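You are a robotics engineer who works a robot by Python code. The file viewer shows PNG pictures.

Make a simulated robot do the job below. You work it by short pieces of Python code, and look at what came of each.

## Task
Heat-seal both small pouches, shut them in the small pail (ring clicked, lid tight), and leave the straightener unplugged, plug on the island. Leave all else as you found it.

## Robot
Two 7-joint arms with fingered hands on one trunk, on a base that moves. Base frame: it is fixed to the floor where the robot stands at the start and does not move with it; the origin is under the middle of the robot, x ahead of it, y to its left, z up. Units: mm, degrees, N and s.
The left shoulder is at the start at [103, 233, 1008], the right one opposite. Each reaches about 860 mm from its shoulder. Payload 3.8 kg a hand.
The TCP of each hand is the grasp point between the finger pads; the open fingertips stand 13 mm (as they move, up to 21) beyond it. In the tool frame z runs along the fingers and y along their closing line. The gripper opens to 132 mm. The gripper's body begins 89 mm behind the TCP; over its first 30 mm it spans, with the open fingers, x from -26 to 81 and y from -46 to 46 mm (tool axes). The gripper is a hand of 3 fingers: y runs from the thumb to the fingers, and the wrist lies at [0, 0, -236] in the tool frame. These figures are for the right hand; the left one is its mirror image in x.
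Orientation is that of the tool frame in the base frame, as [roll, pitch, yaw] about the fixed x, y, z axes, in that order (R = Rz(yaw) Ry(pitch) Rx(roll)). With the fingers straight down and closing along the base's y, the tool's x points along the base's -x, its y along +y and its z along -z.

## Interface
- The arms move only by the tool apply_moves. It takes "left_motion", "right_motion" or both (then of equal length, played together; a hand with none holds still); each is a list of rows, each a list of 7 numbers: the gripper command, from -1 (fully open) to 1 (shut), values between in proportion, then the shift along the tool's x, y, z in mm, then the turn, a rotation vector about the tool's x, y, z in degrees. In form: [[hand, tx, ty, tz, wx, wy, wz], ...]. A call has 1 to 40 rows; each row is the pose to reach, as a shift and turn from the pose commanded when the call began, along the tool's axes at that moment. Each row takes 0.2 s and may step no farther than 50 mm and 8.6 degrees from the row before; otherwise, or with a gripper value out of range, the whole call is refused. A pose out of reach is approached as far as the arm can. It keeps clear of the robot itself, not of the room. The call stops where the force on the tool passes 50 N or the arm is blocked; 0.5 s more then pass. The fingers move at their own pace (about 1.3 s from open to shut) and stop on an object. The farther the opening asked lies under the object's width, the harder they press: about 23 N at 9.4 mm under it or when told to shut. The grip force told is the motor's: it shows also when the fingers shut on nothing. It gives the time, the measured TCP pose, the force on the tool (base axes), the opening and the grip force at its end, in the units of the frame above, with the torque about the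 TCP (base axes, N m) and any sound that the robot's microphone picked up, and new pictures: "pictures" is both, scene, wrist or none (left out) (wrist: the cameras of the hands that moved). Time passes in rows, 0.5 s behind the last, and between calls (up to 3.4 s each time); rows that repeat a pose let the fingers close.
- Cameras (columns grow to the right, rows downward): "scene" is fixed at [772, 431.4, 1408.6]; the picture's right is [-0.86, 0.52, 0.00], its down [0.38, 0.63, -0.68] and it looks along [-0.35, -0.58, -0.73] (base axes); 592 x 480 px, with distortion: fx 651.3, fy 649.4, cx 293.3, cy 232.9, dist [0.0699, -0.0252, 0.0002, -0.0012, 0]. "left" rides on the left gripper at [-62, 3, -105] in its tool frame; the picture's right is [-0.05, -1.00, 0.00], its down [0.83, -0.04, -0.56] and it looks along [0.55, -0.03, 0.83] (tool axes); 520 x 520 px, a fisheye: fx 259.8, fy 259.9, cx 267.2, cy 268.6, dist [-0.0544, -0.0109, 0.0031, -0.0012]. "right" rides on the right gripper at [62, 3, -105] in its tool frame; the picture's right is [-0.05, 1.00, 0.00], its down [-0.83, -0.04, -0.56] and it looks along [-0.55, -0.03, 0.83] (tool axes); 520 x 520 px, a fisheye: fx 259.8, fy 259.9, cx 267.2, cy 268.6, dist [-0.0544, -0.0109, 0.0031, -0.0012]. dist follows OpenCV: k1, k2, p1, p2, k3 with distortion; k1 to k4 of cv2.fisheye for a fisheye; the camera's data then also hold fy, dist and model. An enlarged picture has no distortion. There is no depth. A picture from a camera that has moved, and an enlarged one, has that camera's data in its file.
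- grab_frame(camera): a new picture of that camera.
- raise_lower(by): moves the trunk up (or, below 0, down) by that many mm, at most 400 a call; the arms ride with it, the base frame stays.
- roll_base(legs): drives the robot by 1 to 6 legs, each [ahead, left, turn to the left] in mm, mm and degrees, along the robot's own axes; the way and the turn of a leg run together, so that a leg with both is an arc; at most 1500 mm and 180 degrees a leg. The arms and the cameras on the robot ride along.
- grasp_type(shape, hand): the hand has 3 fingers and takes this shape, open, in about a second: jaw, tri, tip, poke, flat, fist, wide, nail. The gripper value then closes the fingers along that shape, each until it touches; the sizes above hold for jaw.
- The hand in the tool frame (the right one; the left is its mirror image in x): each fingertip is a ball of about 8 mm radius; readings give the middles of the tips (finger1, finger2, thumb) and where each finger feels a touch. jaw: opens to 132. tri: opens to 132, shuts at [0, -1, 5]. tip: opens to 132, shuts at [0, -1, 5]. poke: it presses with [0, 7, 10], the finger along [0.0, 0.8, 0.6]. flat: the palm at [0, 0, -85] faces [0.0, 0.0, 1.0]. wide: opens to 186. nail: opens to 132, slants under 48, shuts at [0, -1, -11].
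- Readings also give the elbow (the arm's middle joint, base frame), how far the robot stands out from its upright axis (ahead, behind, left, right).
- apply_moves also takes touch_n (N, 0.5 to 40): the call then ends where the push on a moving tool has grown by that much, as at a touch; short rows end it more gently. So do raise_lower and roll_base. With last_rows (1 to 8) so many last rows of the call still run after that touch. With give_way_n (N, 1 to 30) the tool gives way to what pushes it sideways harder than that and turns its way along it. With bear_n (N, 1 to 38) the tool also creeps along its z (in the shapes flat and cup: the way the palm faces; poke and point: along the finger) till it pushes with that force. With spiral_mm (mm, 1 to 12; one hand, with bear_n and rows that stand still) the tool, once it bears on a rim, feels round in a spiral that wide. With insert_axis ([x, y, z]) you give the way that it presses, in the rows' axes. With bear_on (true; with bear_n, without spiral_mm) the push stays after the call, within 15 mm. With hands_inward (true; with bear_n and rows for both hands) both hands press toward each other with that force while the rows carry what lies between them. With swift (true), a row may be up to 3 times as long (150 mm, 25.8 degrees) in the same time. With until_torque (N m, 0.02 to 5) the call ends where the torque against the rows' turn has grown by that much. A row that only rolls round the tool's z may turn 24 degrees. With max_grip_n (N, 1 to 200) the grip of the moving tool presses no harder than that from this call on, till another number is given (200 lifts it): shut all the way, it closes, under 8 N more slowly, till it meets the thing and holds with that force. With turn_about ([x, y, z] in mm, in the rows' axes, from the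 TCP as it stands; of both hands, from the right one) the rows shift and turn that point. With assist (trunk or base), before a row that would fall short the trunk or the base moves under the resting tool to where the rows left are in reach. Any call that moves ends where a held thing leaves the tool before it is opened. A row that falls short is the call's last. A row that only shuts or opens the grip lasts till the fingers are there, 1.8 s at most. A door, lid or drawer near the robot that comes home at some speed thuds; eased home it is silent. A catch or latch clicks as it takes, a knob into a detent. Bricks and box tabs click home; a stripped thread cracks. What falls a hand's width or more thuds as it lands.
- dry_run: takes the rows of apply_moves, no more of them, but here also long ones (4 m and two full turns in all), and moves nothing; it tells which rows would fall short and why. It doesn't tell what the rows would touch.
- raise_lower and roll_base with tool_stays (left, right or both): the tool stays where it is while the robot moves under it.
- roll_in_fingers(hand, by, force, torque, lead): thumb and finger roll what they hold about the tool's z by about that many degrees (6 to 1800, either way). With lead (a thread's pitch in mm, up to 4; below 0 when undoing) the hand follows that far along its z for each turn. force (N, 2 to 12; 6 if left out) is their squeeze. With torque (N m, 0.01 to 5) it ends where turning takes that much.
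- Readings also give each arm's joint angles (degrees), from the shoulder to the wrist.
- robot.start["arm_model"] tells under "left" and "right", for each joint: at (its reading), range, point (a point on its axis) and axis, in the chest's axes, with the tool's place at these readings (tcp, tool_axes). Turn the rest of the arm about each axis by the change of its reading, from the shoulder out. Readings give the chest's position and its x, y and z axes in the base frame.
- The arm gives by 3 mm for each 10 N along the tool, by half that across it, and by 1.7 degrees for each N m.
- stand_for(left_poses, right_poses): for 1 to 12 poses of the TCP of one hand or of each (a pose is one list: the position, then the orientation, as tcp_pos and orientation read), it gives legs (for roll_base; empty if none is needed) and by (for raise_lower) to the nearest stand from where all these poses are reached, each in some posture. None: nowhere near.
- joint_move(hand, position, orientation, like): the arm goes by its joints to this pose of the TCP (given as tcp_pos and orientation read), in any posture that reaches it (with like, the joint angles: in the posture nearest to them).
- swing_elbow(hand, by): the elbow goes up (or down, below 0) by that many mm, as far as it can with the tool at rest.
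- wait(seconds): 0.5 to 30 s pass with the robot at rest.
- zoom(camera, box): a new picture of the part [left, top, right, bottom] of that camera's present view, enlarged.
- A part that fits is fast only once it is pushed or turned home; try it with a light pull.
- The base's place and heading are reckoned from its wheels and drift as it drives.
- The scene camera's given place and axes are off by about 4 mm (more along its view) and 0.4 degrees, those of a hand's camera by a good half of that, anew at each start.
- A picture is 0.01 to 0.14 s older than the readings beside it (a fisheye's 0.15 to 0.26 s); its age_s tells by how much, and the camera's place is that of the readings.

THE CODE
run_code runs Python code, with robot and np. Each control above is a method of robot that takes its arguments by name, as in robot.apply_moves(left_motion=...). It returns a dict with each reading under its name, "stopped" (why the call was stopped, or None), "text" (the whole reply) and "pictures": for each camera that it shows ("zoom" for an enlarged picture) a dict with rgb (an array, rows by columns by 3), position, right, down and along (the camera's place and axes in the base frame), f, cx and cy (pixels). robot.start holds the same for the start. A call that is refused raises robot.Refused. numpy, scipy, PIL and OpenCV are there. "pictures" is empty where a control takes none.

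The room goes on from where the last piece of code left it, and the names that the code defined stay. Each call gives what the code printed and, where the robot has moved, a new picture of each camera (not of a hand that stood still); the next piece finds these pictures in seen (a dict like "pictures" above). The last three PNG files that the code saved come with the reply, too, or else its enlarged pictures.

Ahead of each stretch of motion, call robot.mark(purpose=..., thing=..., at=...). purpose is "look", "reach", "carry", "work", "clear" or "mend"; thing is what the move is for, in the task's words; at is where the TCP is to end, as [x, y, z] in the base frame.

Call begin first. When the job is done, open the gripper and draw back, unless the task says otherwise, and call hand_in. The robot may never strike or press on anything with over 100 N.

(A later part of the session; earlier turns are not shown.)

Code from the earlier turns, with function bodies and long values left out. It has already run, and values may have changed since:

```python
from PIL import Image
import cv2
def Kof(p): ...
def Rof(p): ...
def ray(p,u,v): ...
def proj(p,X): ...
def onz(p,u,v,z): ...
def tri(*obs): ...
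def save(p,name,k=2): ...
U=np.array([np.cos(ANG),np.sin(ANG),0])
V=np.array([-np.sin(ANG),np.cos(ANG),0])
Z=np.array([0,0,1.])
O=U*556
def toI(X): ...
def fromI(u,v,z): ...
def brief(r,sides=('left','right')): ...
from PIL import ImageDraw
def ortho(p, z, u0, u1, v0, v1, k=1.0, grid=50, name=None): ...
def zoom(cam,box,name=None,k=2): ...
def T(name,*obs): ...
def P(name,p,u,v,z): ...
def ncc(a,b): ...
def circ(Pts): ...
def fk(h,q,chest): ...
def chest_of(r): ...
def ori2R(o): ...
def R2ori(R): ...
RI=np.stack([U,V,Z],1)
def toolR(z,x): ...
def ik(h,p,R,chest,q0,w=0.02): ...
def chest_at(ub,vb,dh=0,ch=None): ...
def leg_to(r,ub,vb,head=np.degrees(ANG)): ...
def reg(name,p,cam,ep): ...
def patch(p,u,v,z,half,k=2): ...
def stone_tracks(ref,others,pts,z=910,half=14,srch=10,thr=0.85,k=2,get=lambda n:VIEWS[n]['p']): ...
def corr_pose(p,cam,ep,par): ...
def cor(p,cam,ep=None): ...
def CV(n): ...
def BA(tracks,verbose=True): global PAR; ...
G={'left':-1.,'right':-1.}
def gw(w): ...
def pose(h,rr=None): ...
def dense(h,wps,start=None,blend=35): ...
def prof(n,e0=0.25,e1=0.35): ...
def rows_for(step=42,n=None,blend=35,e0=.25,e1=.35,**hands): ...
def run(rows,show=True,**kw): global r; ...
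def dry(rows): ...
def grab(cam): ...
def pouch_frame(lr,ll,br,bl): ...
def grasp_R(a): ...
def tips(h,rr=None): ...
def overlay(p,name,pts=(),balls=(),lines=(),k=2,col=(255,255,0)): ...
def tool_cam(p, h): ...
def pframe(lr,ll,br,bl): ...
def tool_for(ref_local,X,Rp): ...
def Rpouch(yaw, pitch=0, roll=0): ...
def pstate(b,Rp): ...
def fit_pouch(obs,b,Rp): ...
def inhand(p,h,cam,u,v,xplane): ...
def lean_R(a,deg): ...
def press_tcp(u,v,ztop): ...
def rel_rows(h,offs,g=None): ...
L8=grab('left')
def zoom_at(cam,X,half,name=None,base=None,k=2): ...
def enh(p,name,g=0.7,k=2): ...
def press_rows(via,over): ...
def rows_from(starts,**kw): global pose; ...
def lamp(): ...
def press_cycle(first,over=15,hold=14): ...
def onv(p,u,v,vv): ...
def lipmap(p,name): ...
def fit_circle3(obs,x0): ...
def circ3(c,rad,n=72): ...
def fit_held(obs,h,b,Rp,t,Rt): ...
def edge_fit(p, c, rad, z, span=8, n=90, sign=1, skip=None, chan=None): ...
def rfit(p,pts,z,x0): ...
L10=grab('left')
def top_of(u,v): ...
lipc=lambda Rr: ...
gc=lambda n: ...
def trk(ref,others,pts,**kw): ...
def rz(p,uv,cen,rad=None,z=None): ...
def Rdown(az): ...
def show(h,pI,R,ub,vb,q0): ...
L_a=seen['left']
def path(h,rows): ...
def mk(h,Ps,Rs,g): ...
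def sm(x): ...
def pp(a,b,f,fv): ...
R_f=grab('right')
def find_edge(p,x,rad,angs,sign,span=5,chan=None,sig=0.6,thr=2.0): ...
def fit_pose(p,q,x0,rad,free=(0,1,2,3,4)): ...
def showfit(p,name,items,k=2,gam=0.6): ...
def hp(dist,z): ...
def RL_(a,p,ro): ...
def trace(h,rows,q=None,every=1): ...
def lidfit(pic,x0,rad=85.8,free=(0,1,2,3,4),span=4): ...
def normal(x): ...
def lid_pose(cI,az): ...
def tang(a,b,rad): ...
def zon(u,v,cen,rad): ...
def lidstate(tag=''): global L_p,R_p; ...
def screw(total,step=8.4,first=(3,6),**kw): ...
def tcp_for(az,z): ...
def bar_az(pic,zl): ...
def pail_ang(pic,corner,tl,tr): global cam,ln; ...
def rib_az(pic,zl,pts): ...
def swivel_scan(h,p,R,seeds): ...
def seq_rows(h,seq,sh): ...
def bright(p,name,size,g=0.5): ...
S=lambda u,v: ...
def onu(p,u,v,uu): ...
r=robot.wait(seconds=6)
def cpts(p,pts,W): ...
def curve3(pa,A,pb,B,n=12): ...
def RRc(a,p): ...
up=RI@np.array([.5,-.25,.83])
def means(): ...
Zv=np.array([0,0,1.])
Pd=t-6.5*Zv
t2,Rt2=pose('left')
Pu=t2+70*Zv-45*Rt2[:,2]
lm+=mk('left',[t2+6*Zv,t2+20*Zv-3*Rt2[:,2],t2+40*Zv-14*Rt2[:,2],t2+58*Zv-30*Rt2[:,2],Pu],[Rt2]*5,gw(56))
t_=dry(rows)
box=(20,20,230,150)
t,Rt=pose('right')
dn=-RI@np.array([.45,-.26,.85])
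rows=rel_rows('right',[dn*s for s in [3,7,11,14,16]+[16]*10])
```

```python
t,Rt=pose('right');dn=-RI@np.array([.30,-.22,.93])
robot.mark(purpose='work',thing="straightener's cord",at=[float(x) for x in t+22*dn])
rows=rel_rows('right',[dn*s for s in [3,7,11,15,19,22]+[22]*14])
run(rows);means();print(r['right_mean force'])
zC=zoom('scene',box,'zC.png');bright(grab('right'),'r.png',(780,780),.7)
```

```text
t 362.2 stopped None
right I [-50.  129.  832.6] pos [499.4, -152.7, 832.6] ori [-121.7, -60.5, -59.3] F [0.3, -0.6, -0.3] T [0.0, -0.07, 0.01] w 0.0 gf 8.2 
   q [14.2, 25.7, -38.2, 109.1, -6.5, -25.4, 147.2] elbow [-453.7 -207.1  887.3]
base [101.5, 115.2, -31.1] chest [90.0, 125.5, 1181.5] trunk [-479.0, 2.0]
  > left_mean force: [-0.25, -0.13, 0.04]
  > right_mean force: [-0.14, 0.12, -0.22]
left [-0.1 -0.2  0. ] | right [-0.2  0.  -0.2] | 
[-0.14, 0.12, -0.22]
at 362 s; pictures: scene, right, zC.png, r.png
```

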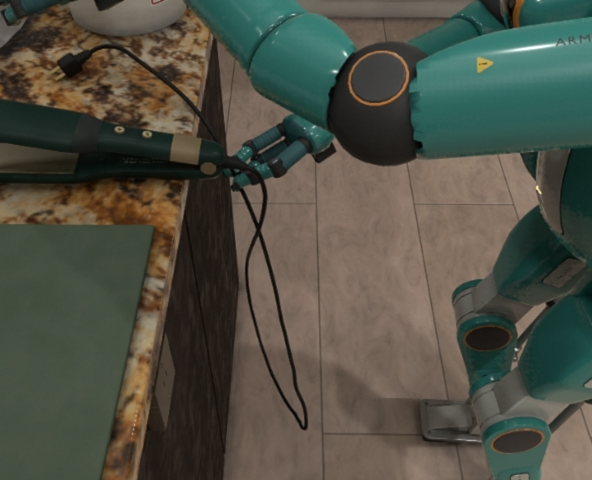

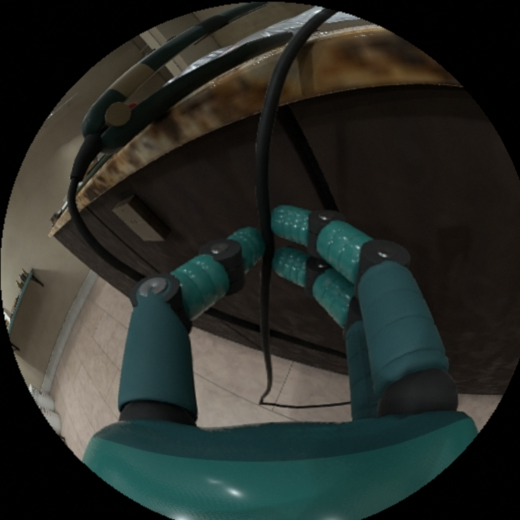

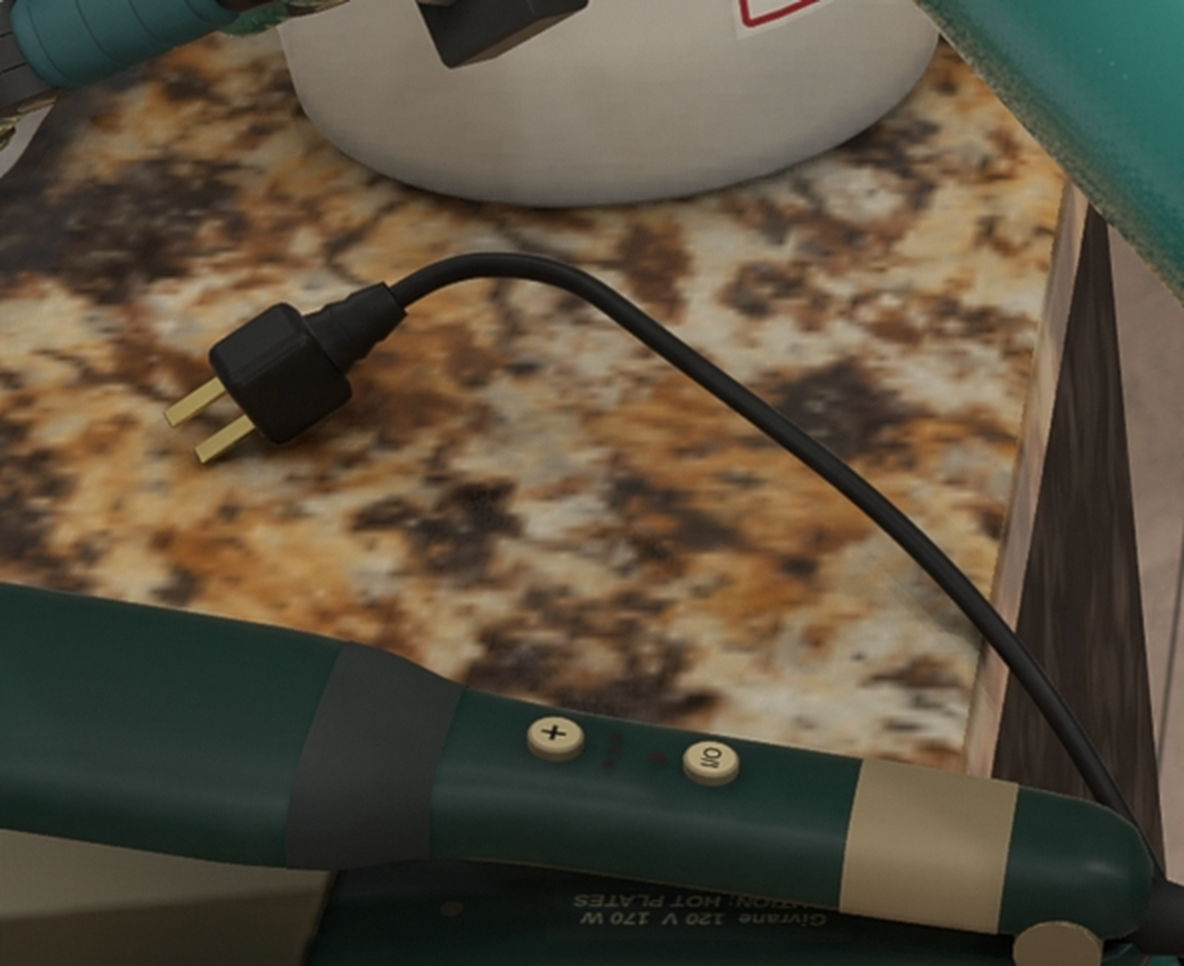

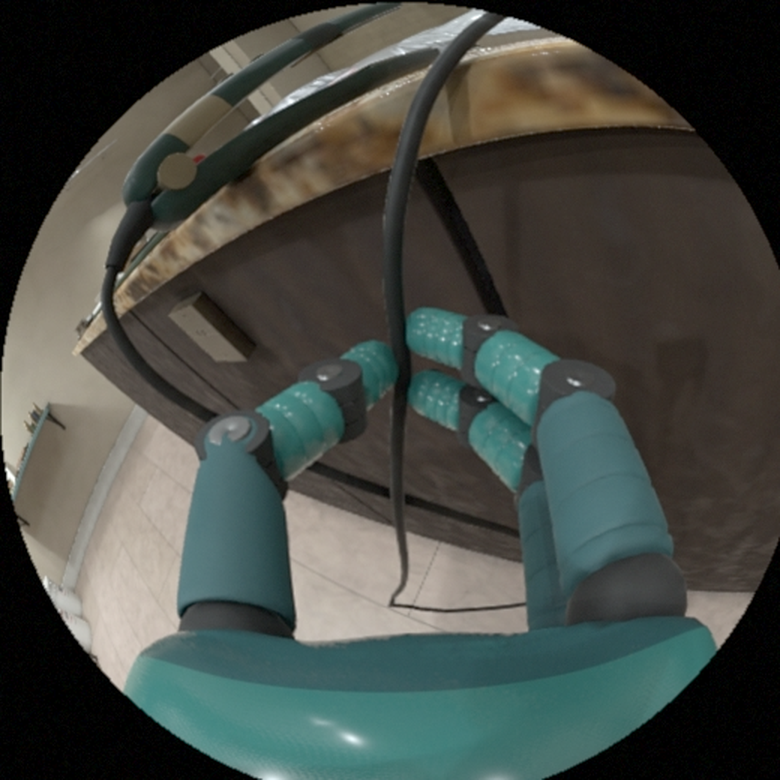

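```python
r=robot.wait(seconds=8)
for h in G: print(h,[round(float(x),2) for x in RI.T@np.array(r[h+'_mean force'])])
zD=zoom('scene',box,'zD.png')
z1=zoom('right',(230,0,400,130));bright(z1,'z1.png',(1040,1040),.6)
print(np.abs(zD['rgb'].astype(float)-zC['rgb'])[140:240,70:220].mean())
```

```text
left [-0.07, 0.04, -0.02]
right [-0.13, 0.04, -0.45]
1.4944666666666666
at 370 s; pictures: scene, zD.png, z1.png
```

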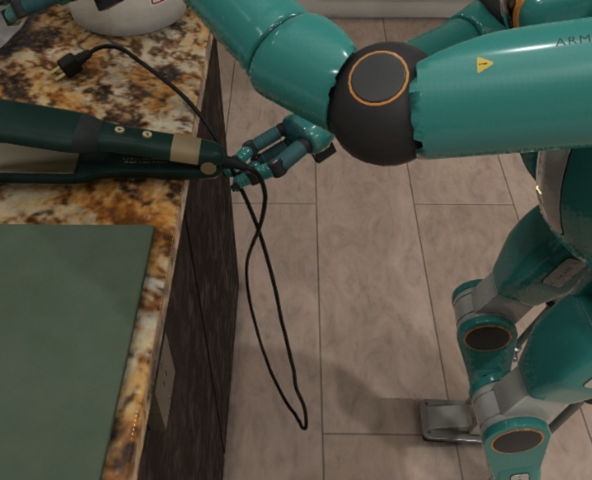

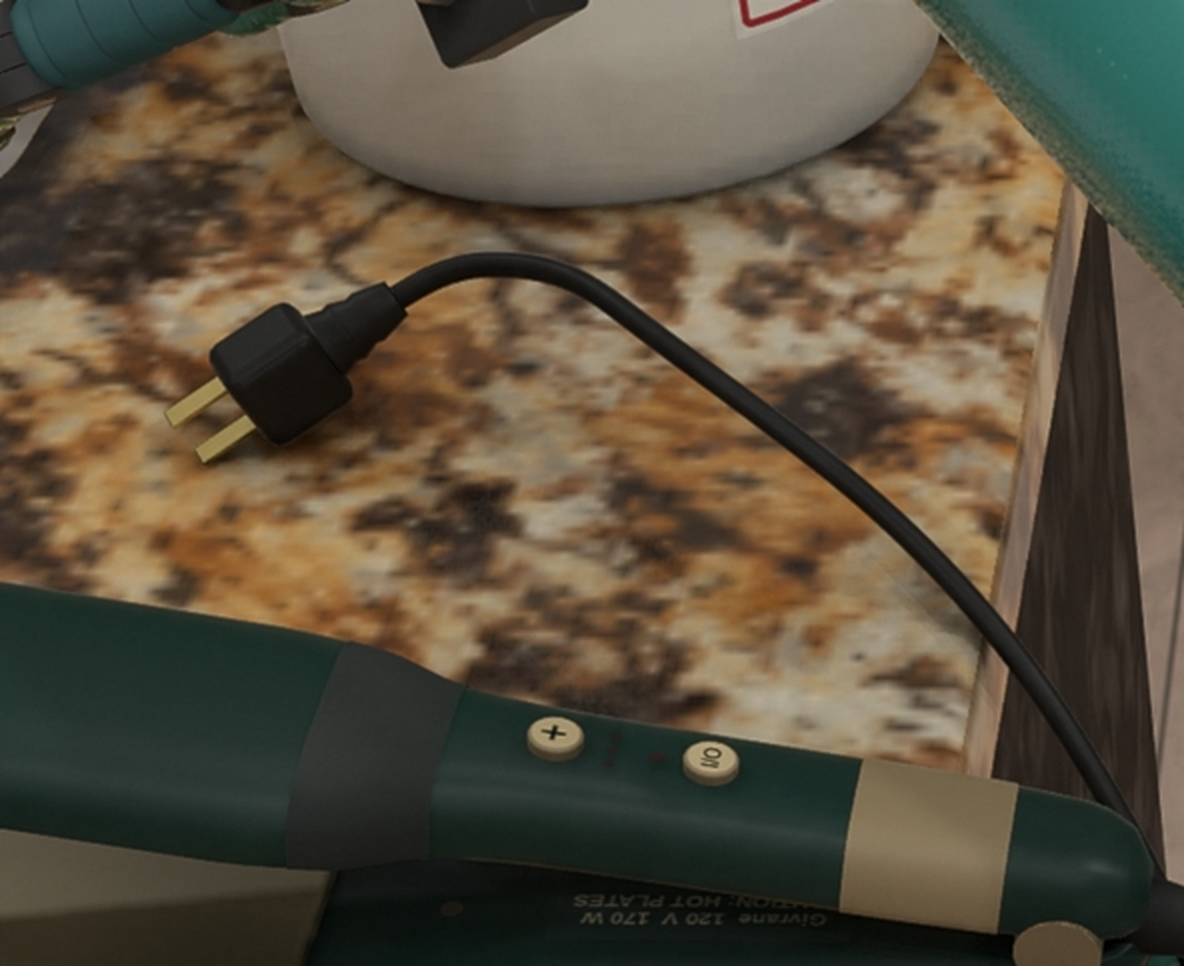

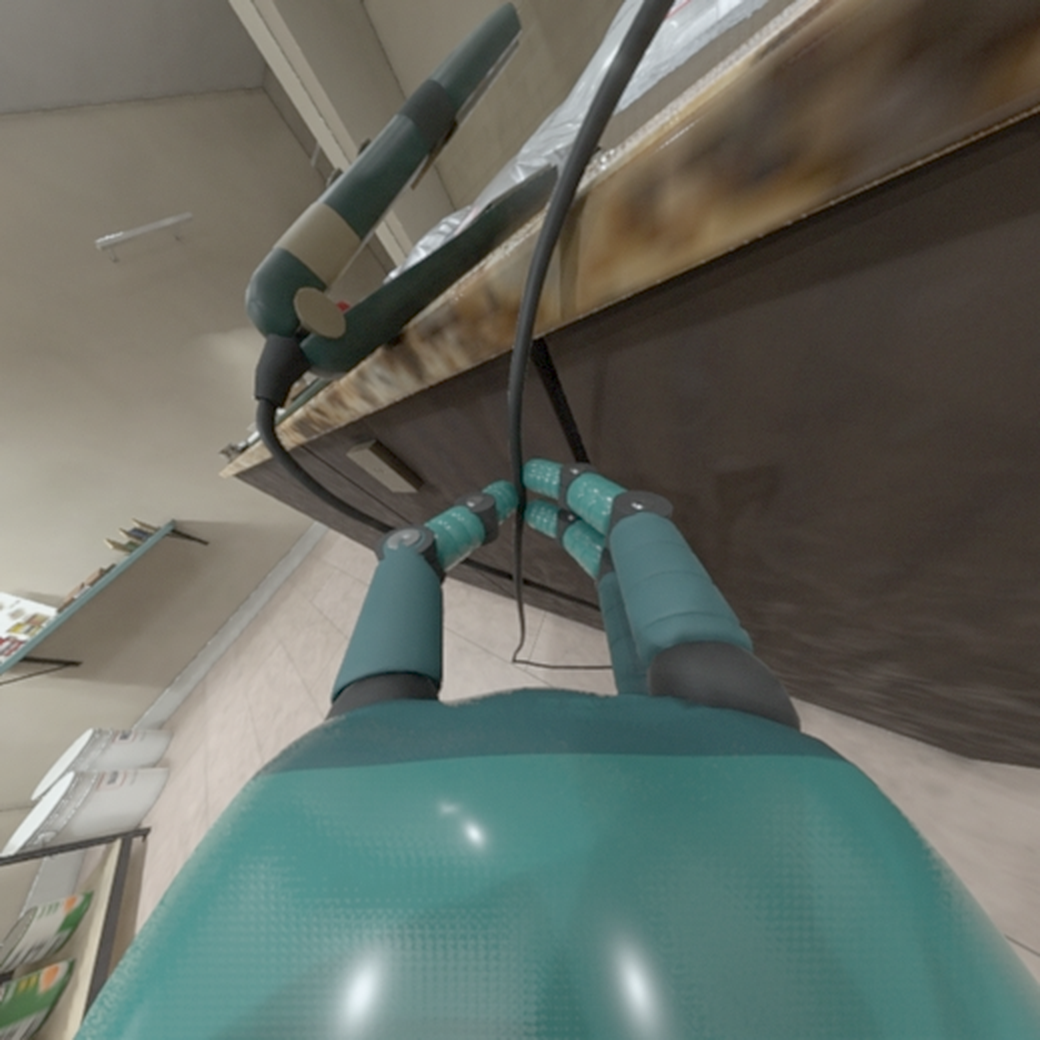

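```python
pics={}
for k,v in list(globals().items()):
    if isinstance(v,dict) and 'rgb' in v and 'position' in v: pics[k]=v
    elif isinstance(v,dict) and 'pictures' in v and isinstance(v['pictures'],dict):
        for c,p in v['pictures'].items(): pics[k+'.'+c]=p
for c,p in robot.start['pictures'].items(): pics['start.'+c]=p
for k,p in pics.items():
    print(k,p.get('model'),np.round(toI(p['position'])),np.round(RI.T@np.array(p['along']),2),round(p['f']))
print({k:r[k] for k in r if 'stands' in k or 'out' in k})
print(r['text'])
```

```text
-0.  -0.6 -0.8] 260
zz None [ 177. -209. 1208.] [-0.4  0.3 -0.9] 378
L9 fisheye [  50.  221. 1120.] [ 0.1 -0.1 -1. ] 260
zd_ None [ 106.  313. 1150.] [ 0.1 -0.1 -1. ] 1459
cz None [ 114.  399. 1105.] [ 0.1 -0.1 -1. ] 592
ZSp None [-120.  770. 1409.] [ 0.  -0.7 -0.7] 2783
cs None [-114.  766. 1411.] [-0.  -0.7 -0.7] 914
co None [-108.  774. 1413.] [-0.  -0.7 -0.7] 3900
c1 None [-108.  774. 1413.] [-0.  -0.7 -0.7] 1506
zr_ None [ 172.  126. 1053.] [-0.  -0.7 -0.7] 311
zr1 None [ 178.  132. 1048.] [-0.  -0.7 -0.7] 628
zs1 None [-120.  770. 1409.] [ 0.  -0.7 -0.7] 3512
zl1 None [ 116.  401. 1103.] [ 0.1 -0.1 -1. ] 332
R10 fisheye [ 123. -115. 1219.] [-0.  -0.5 -0.9] 260
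ZS5 None [-120.  770. 1409.] [ 0.  -0.7 -0.7] 1867
zl2 None [  57.  -69. 1063.] [ 0.5 -0.7 -0.6] 293
R11 fisheye [ 122. -126. 1072.] [-0.  -0.4 -0.9] 260
R12 fisheye [ 124. -105. 1180.] [-0.  -0.6 -0.8] 260
zr2 None [ 124. -105. 1180.] [-0.  -0.6 -0.8] 790
R13 fisheye [  78.  465. 1096.] [ 0.6 -0.  -0.8] 260
L10 fisheye [ 130.  678. 1169.] [ 0.1 -0.1 -1. ] 260
zp None [-120.  770. 1409.] [ 0.  -0.7 -0.7] 3509
zp2 None [  78.  465. 1096.] [ 0.6 -0.  -0.8] 273
R14 fisheye [  84.  473. 1032.] [ 0.6 -0.  -0.8] 260
ZS6 None [-120.  770. 1409.] [ 0.  -0.7 -0.7] 2108
R15 fisheye [ 180.  126. 1040.] [-0.1 -0.6 -0.8] 260
ZL14 None [ 116.  399. 1106.] [ 0.1 -0.1 -1. ] 291
BEF None [ 115.  399. 1106.] [ 0.1 -0.1 -1. ] 592
BEF2 None [ 115.  399. 1106.] [ 0.1 -0.1 -1. ] 1940
AFT None [ 115.  398. 1106.] [ 0.1 -0.1 -1. ] 592
AFT2 None [ 115.  398. 1106.] [ 0.1 -0.1 -1. ] 1940
L11 fisheye [  52.  224. 1121.] [ 0.1 -0.1 -1. ] 260
R16 fisheye [ 172.  126. 1052.] [-0.  -0.7 -0.7] 260
R17 fisheye [ 126. -111. 1211.] [-0.  -0.5 -0.8] 260
R18 fisheye [ 125. -109. 1083.] [-0.  -0.5 -0.8] 260
L12 fisheye [ 205.  730. 1173.] [-0.6 -0.  -0.8] 260
R19 fisheye [ 126. -102. 1186.] [-0.  -0.6 -0.8] 260
ZL15 None [ 205.  730. 1174.] [-0.6 -0.  -0.8] 369
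ZL16 None [ 205.  730. 1174.] [-0.6 -0.  -0.8] 469
ZL17 None [ 205.  730. 1174.] [-0.6 -0.  -0.8] 963
c15 None [ 203.  726. 1173.] [-0.6 -0.  -0.8] 369
c16 None [ 203.  726. 1173.] [-0.6 -0.  -0.8] 469
c3 None [ 258.  555. 1271.] [-0.6 -0.  -0.8] 731
c17 None [ 203.  726. 1173.] [-0.6 -0.  -0.8] 963
ps radial [-120.  770. 1409.] [ 0.  -0.7 -0.7] 651
pl fisheye [ 124.   54. 1134.] [ 0.4 -0.1 -0.9] 260
pr fisheye [-82.  56. 952.] [ 0.3  0.5 -0.8] 260
sc radial [-109.  766. 1411.] [-0.  -0.7 -0.7] 651
L_a fisheye [ 201.  891. 1174.] [-0.6 -0.  -0.8] 260
R_a fisheye [ 128.   58. 1186.] [-0.  -0.6 -0.8] 260
L_b fisheye [ 201.  815. 1093.] [-0.6 -0.  -0.8] 260
R_b fisheye [  75.  619. 1095.] [ 0.6 -0.  -0.8] 260
lc fisheye [ 184. -176. 1213.] [-0.6 -0.  -0.8] 260
rc fisheye [ 183. -163. 1193.] [-0.5 -0.  -0.9] 260
zr None [-105. -111. 1226.] [-0.5 -0.2 -0.8] 251
zl None [  57.  -70. 1064.] [ 0.5 -0.7 -0.6] 805
zlc None [ 200.  811. 1093.] [-0.6 -0.  -0.8] 156
R_c fisheye [  68.  618. 1051.] [ 0.6  0.1 -0.8] 260
L_c fisheye [ 200.  813. 1048.] [-0.6 -0.  -0.8] 260
L_d fisheye [ 202.  813. 1049.] [-0.6 -0.  -0.8] 260
R_e fisheye [  66.  618. 1081.] [ 0.6  0.1 -0.8] 260
L_e fisheye [ 201.  811. 1077.] [-0.6 -0.  -0.8] 260
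R_f fisheye [ 125. -472. 1220.] [-0.1  0.5 -0.8] 260
L_f fisheye [ 186. -172. 1214.] [-0.6 -0.  -0.8] 260
ld fisheye [ 200.  809. 1048.] [-0.6 -0.  -0.8] 260
le fisheye [ 200.  807. 1076.] [-0.6 -0.  -0.8] 260
zs None [-120.  770. 1409.] [ 0.  -0.7 -0.7] 4293
L_g fisheye [ 190. -165. 1163.] [-0.6 -0.  -0.8] 260
L_h fisheye [ 190. -168. 1160.] [-0.6 -0.  -0.8] 260
zz2 None [ 124. -473. 1219.] [-0.1  0.5 -0.8] 593
pic fisheye [ 190. -168. 1160.] [-0.6 -0.  -0.8] 260
L_i fisheye [ 192. -167. 1164.] [-0.6 -0.  -0.8] 260
L_j fisheye [   4.   -8. 1064.] [ 0.5 -0.6 -0.6] 260
L_k fisheye [   5.   -8. 1063.] [ 0.5 -0.6 -0.6] 260
lk fisheye [   2.  -11. 1062.] [ 0.5 -0.6 -0.6] 260
L_m fisheye [  56.  -72. 1064.] [ 0.5 -0.7 -0.6] 260
R_m fisheye [ 125. -472. 1219.] [-0.1  0.5 -0.8] 260
zz3 None [ 125. -472. 1219.] [-0.1  0.5 -0.8] 593
R_n fisheye [ 177. -209. 1208.] [-0.4  0.3 -0.9] 260
L_n fisheye [  56.  -72. 1064.] [ 0.5 -0.7 -0.6] 260
ln fisheye [  54.  -71. 1063.] [ 0.5 -0.7 -0.6] 260
R_o fisheye [ 178. -207. 1196.] [-0.4  0.3 -0.9] 260
L_o fisheye [  56.  -72. 1064.] [ 0.5 -0.7 -0.6] 260
ln0 fisheye [  53.  -75. 1062.] [ 0.5 -0.7 -0.6] 260
R_p fisheye [ 177. -221. 1188.] [-0.4  0.4 -0.8] 260
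L_p fisheye [  58.  -68. 1065.] [ 0.5 -0.7 -0.6] 260
R_q fisheye [  66. -197. 1209.] [ 0.5  0.2 -0.8] 260
R_t0 fisheye [ 197. -180. 1186.] [-0.6  0.1 -0.8] 260
L_t0 fisheye [  56.  -70. 1064.] [ 0.5 -0.7 -0.6] 260
R_t1 fisheye [ 190. -201. 1186.] [-0.5  0.2 -0.8] 260
L_t1 fisheye [  57.  -70. 1064.] [ 0.5 -0.7 -0.6] 260
R_t2 fisheye [ 183. -210. 1187.] [-0.4  0.3 -0.8] 260
L_t2 fisheye [  57.  -70. 1064.] [ 0.5 -0.7 -0.6] 260
R_u fisheye [ 105. -347. 1228.] [-0.5 -0.2 -0.8] 260
L_v fisheye [-153.  168. 1062.] [ 0.5 -0.7 -0.6] 260
L_w fisheye [-185.  417.  903.] [ 0.7 -0.  -0.7] 260
S_w radial [-120.  770. 1409.] [ 0.  -0.7 -0.7] 651
zL None [-185.  417.  903.] [ 0.7 -0.  -0.7] 1026
zS None [-120.  770. 1409.] [ 0.  -0.7 -0.7] 2582
zl_ None [-184.  413.  902.] [ 0.7 -0.  -0.7] 1026
zL2 None [-98. 420. 891.] [ 0.7 -0.  -0.7] 670
zS2 None [-120.  770. 1409.] [ 0.  -0.7 -0.7] 3525
s2 None [-114.  766. 1411.] [-0.  -0.7 -0.7] 3525
zL3 None [-144.  420.  891.] [ 0.7 -0.  -0.7] 670
zS3 None [-120.  770. 1409.] [ 0.  -0.7 -0.7] 2770
zS4 None [-120.  770. 1409.] [ 0.  -0.7 -0.7] 927
zS5 None [-120.  770. 1409.] [ 0.  -0.7 -0.7] 1618
zR None [-105. -111. 1226.] [-0.5 -0.2 -0.8] 269
S_a None [-120.  770. 1409.] [ 0.  -0.7 -0.7] 1618
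R_a2 None [-105. -111. 1226.] [-0.5 -0.2 -0.8] 269
zS6 None [-120.  770. 1409.] [ 0.  -0.7 -0.7] 1619
zR2 None [-105. -111. 1226.] [-0.5 -0.2 -0.8] 269
zS7 None [-120.  770. 1409.] [ 0.  -0.7 -0.7] 914
zR3 None [-105. -111. 1226.] [-0.5 -0.2 -0.8] 269
Rfull fisheye [-105. -111. 1226.] [-0.5 -0.2 -0.8] 260
cr None [-112. -111. 1228.] [-0.5 -0.2 -0.8] 269
zL5 None [ 158.   37. 1046.] [ 0.4 -0.1 -0.9] 670
zR5 None [-105. -111. 1226.] [-0.5 -0.2 -0.8] 247
Rn fisheye [-105. -111. 1226.] [-0.5 -0.2 -0.8] 260
rn fisheye [-112. -111. 1228.] [-0.5 -0.2 -0.8] 260
lw fisheye [-184.  413.  902.] [ 0.7 -0.  -0.7] 260
zR6 None [-105. -111. 1226.] [-0.5 -0.2 -0.8] 264
zS8 None [-120.  770. 1409.] [ 0.  -0.7 -0.7] 927
zsc None [-109.  766. 1411.] [-0.  -0.7 -0.7] 1746
zrc None [-112. -111. 1228.] [-0.5 -0.2 -0.8] 251
zs2 None [-125.  770. 1409.] [ 0.  -0.7 -0.7] 4293
zA None [-120.  770. 1409.] [ 0.  -0.7 -0.7] 1863
zB None [-120.  770. 1409.] [ 0.  -0.7 -0.7] 1863
zC None [-120.  770. 1409.] [ 0.  -0.7 -0.7] 1863
zD None [-120.  770. 1409.] [ 0.  -0.7 -0.7] 1863
start.scene radial [-120.  770. 1409.] [ 0.  -0.7 -0.7] 651
start.right fisheye [-125.  116. 1077.] [ 0.5  0.3 -0.8] 260
start.left fisheye [-185.  498. 1094.] [-0.5 -0.3 -0.8] 260
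{'stands out': [747.0, 280.0, 308.0, 435.0]}
time_s: 370.2
left_tcp_pos: [648.6, -347.2, 1026.0]
left_orientation: [158.2, 54.2, 95.9]
left_contact_force: [-0.1, -0.5, 0.2]
left_mean force: [-0.04, 0.07, -0.02]
left_torque: [0.01, -0.01, 0.0]
left_width: 55.4
left_finger_force: 0.1
left_shape: tip
left_fingertips: [[-12.2, 35.9, 5.3], [12.4, 36.4, 4.4], [0.3, -37.1, 4.2]]
left_joint angles: [81.2, 11.6, -47.5, 58.3, -148.5, 51.5, -70.3]
left_elbow: [492.6, 110.2, 1111.2]
right_tcp_pos: [499.4, -152.7, 832.6]
right_orientation: [-121.7, -60.5, -59.3]
right_contact_force: [0.7, 0.4, 0.1]
right_mean force: [-0.09, 0.1, -0.45]
right_torque: [0.01, 0.0, 0.0]
right_width: 0.0
right_finger_force: 8.2
right_shape: jaw
right_fingertips: [[11.5, 6.4, 5.5], [-11.7, 6.5, 6.9], [0.0, -11.5, 4.6]]
right_joint angles: [14.2, 25.7, -38.2, 109.1, -6.5, -25.4, 147.2]
right_elbow: [-20.2, -230.1, 887.3]
trunk travel left (down, up): [-479.0, 2.0]
robot x, y, heading: [101.5, 115.2, -31.1]
stands out: [747.0, 280.0, 308.0, 435.0]
chest position: [90.0, 125.5, 1181.5]
chest axes: [[0.8493, -0.5115, -0.1304], [0.5159, 0.8566, 0.0], [0.1117, -0.0672, 0.9915]]
at 370 s; pictures: none, as the robot has not moved
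```

```python
def ortho(p,ur=(-60,620),vr=(-620,320),z=912,s=1.1,g=.7):
    us=np.arange(ur[1],ur[0],-1/s);vs=np.arange(vr[1],vr[0],-1/s);UU,VV=np.meshgrid(us,vs,indexing='ij')
    X=O+UU[...,None]*U+VV[...,None]*V+z*Z;q=proj(p,X.reshape(-1,3)).reshape(*UU.shape,2).astype('float32')
    im=cv2.remap(np.clip((p['rgb']/255.)**g*255,0,255).astype('uint8'),q[...,0],q[...,1],cv2.INTER_CUBIC)
    im=Image.fromarray(im);d=ImageDraw.Draw(im)
    for u in range(int(np.ceil(ur[0]/100))*100,ur[1],100): y=(ur[1]-u)*s;d.line([0,y,im.width,y],fill=(0,255,255));d.text((2,y-11),str(u),fill=(255,255,0))
    for v in range(int(np.ceil(vr[0]/100))*100,vr[1],100): x=(vr[1]-v)*s;d.line([x,0,x,im.height],fill=(0,255,255));d.text((x+2,2),str(v),fill=(255,255,0))
    return im
pl=grab('left')
ortho(pl).save('o1.png');ortho(R_f).save('o2.png');bright(R_f,'o3.png',(1040,1040),.7)
```

```text
at 370 s; pictures: o1.png, o2.png, o3.png
```

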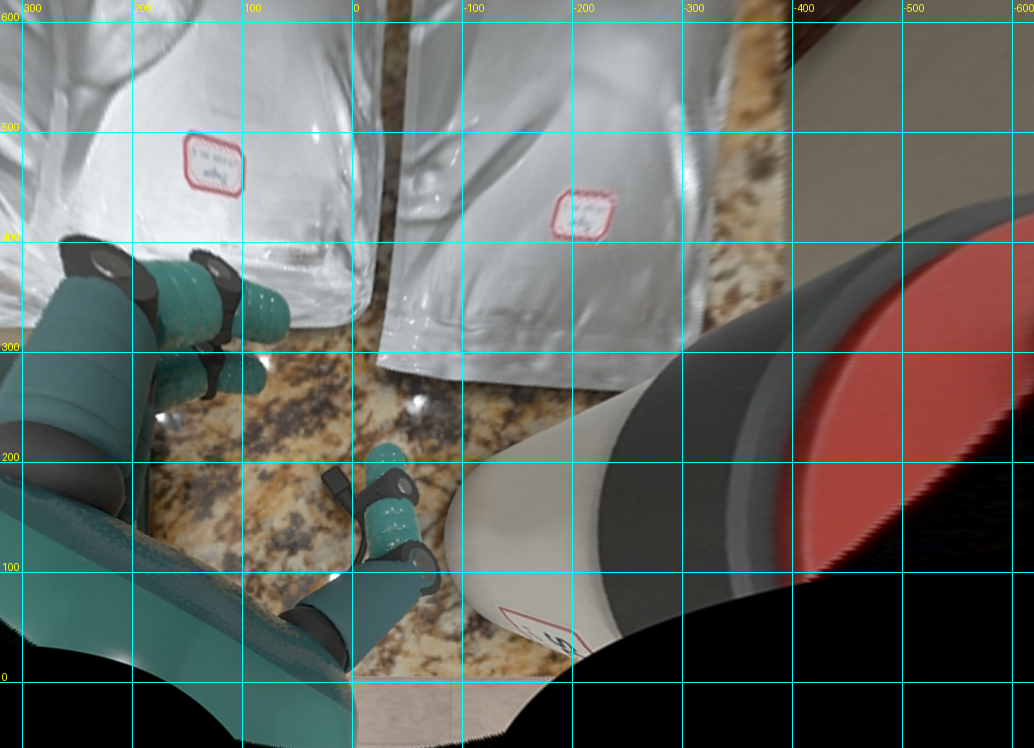

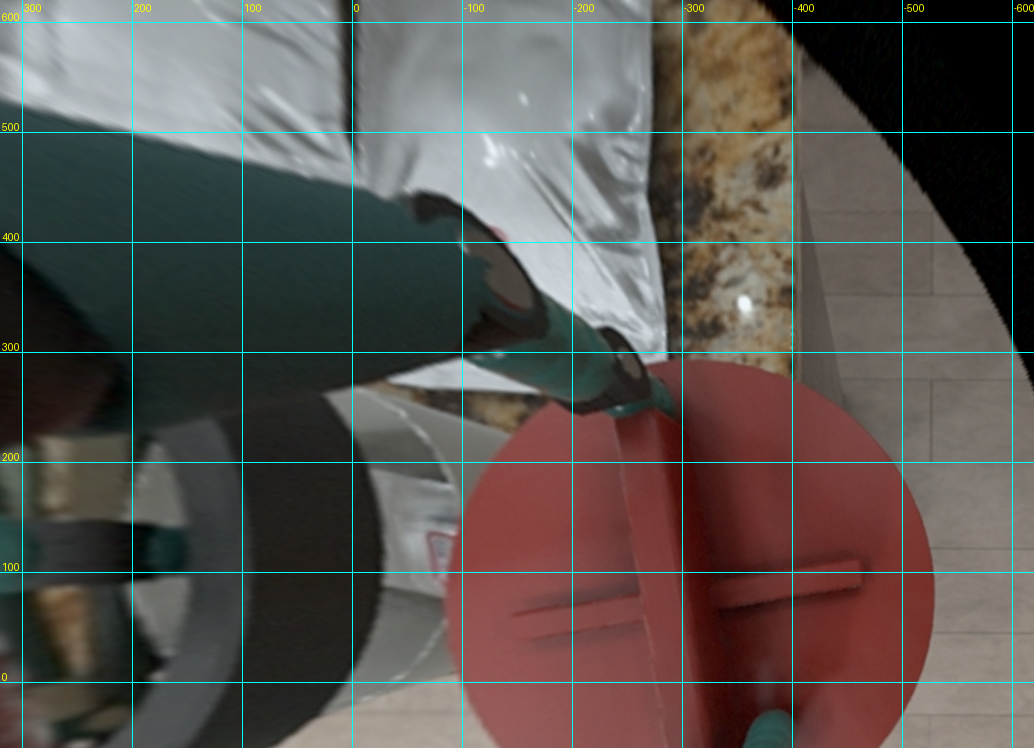

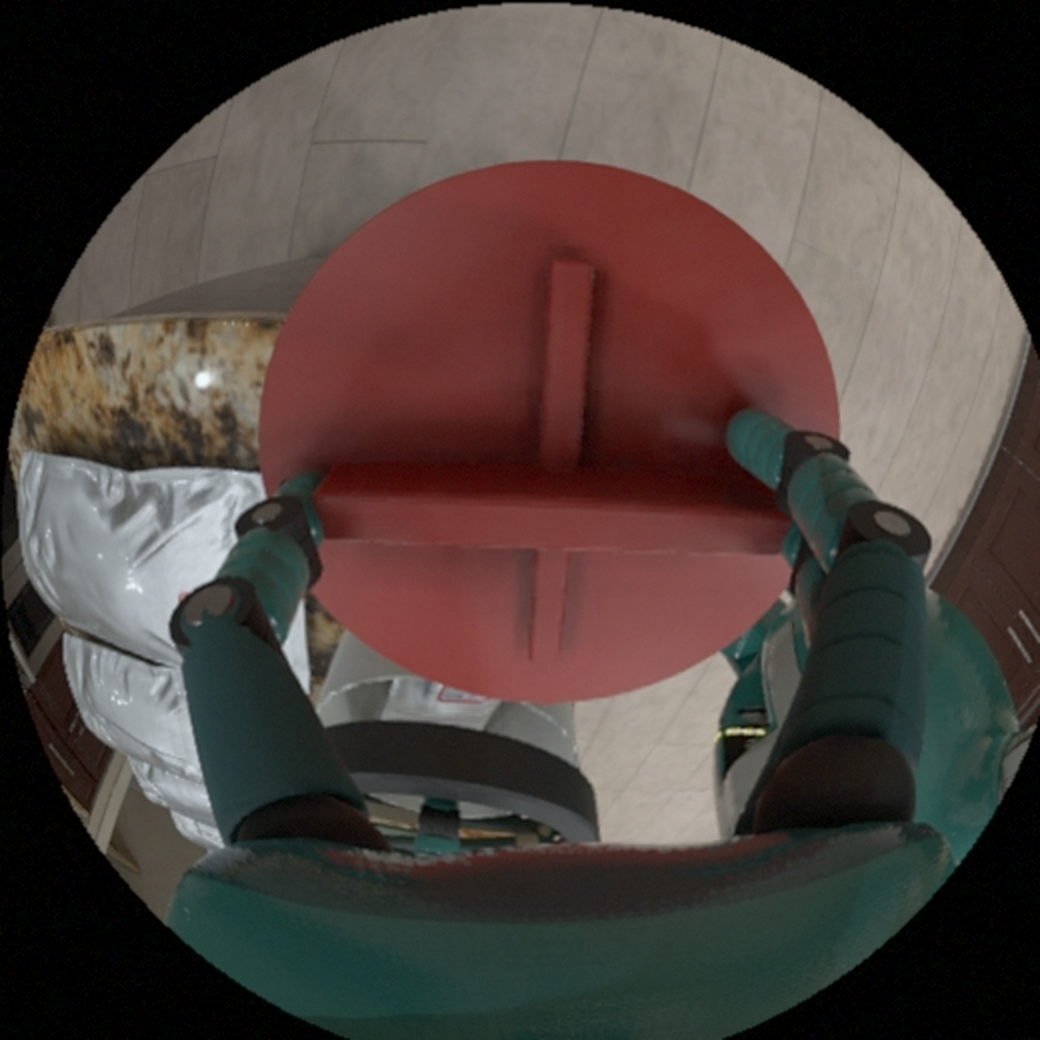

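```python
z1=zoom('scene',(110,205,190,270));bright(z1,'z1.png',(1184,966),.7)
bright(robot.start['pictures']['scene'],'st.png',(1184,960),.7)
cands=[(k,p) for k,p in pics.items() if p.get('model')=='fisheye' and toI(p['position'])[1]>300]
for k,p in cands: print(k,np.round(toI(p['position'])),np.round(RI.T@np.array(p['along']),2))
ortho(L_a,ur=(-60,420),vr=(150,1100),z=914).save('o1.png')
```

```text
L0 [-185.  498. 1094.] [-0.5 -0.3 -0.8]
L1 [-183.  501. 1271.] [-0.5 -0.3 -0.8]
L2 [ 259.  559. 1272.] [-0.6 -0.  -0.8]
R3 [  51.  358. 1092.] [ 0.7 -0.1 -0.7]
R4 [  65.  364. 1027.] [ 0.7 -0.1 -0.7]
R5 [  66.  368. 1055.] [ 0.7 -0.2 -0.7]
L6 [ 119.  489. 1184.] [ 0.1 -0.4 -0.9]
L8 [ 106.  357. 1152.] [ 0.1 -0.1 -1. ]
Lb [ 106.  313. 1150.] [ 0.1 -0.1 -1. ]
R13 [  78.  465. 1096.] [ 0.6 -0.  -0.8]
L10 [ 130.  678. 1169.] [ 0.1 -0.1 -1. ]
R14 [  84.  473. 1032.] [ 0.6 -0.  -0.8]
L12 [ 205.  730. 1173.] [-0.6 -0.  -0.8]
L_a [ 201.  891. 1174.] [-0.6 -0.  -0.8]
L_b [ 201.  815. 1093.] [-0.6 -0.  -0.8]
R_b [  75.  619. 1095.] [ 0.6 -0.  -0.8]
R_c [  68.  618. 1051.] [ 0.6  0.1 -0.8]
L_c [ 200.  813. 1048.] [-0.6 -0.  -0.8]
L_d [ 202.  813. 1049.] [-0.6 -0.  -0.8]
R_e [  66.  618. 1081.] [ 0.6  0.1 -0.8]
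L_e [ 201.  811. 1077.] [-0.6 -0.  -0.8]
ld [ 200.  809. 1048.] [-0.6 -0.  -0.8]
le [ 200.  807. 1076.] [-0.6 -0.  -0.8]
L_w [-185.  417.  903.] [ 0.7 -0.  -0.7]
lw [-184.  413.  902.] [ 0.7 -0.  -0.7]
start.left [-185.  498. 1094.] [-0.5 -0.3 -0.8]
at 370 s; pictures: z1.png, st.png, o1.png
```

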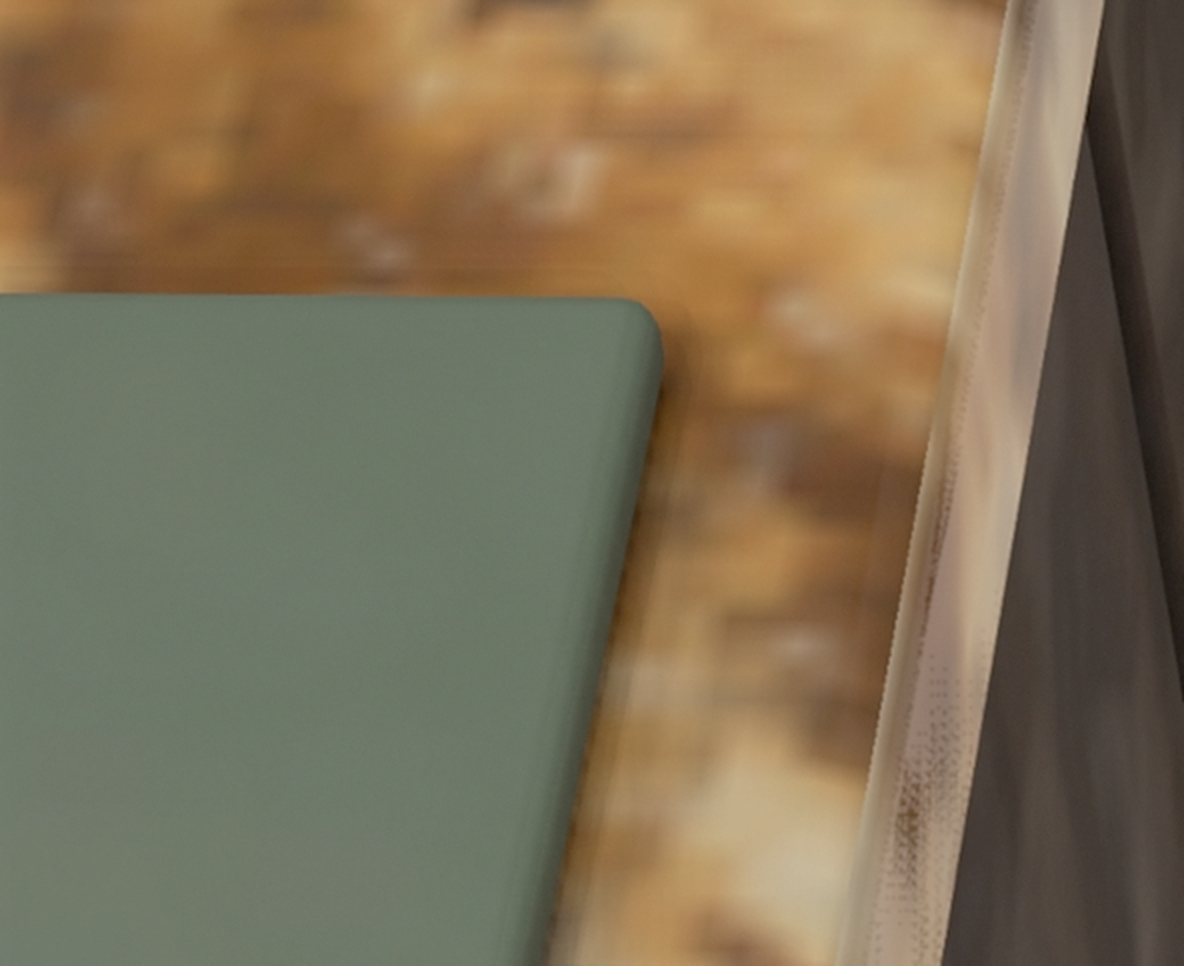

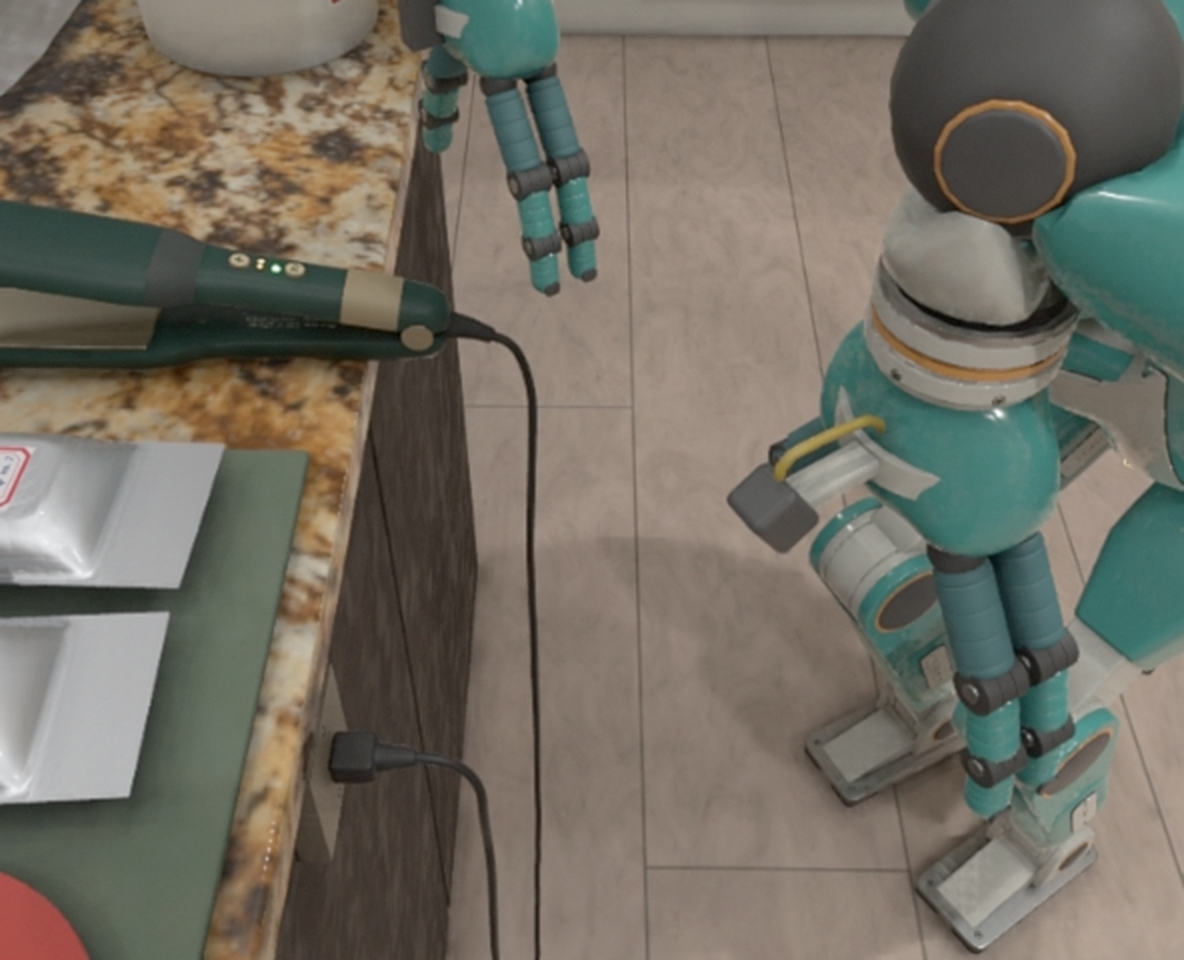

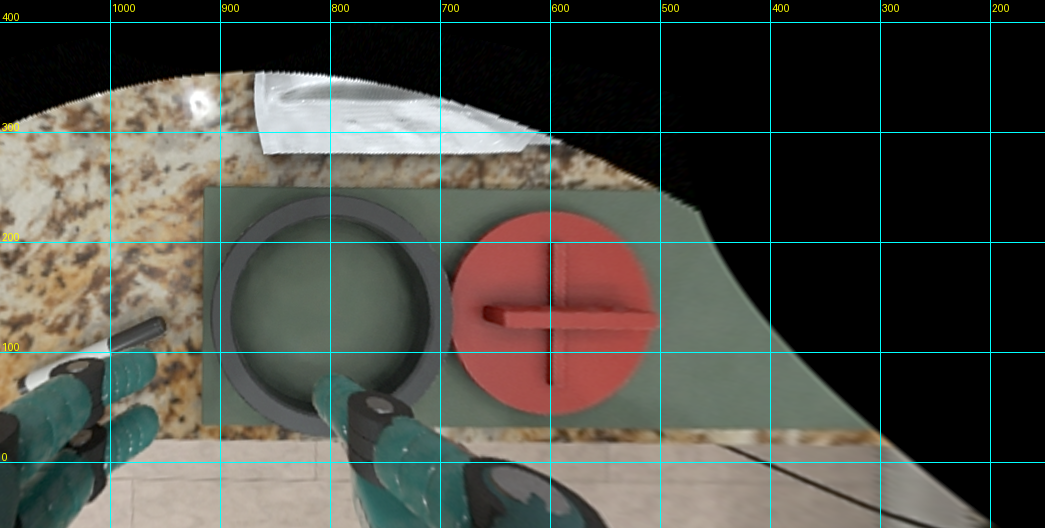

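```python
a=ortho(L10,ur=(-40,420),vr=(150,900),z=913,s=1.4);b=ortho(L8,ur=(-40,420),vr=(150,900),z=913,s=1.4)
im=Image.new('RGB',(a.width,a.height*2));im.paste(a,(0,0));im.paste(b,(0,a.height));im.save('o1.png')
z1=zoom('scene',(40,35,130,100));bright(z1,'z1.png',(1184,966),.55)
z2=zoom('left',(280,255,385,360));bright(z2,'z2.png',(900,900),.55)
```

```text
at 370 s; pictures: o1.png, z1.png, z2.png
```

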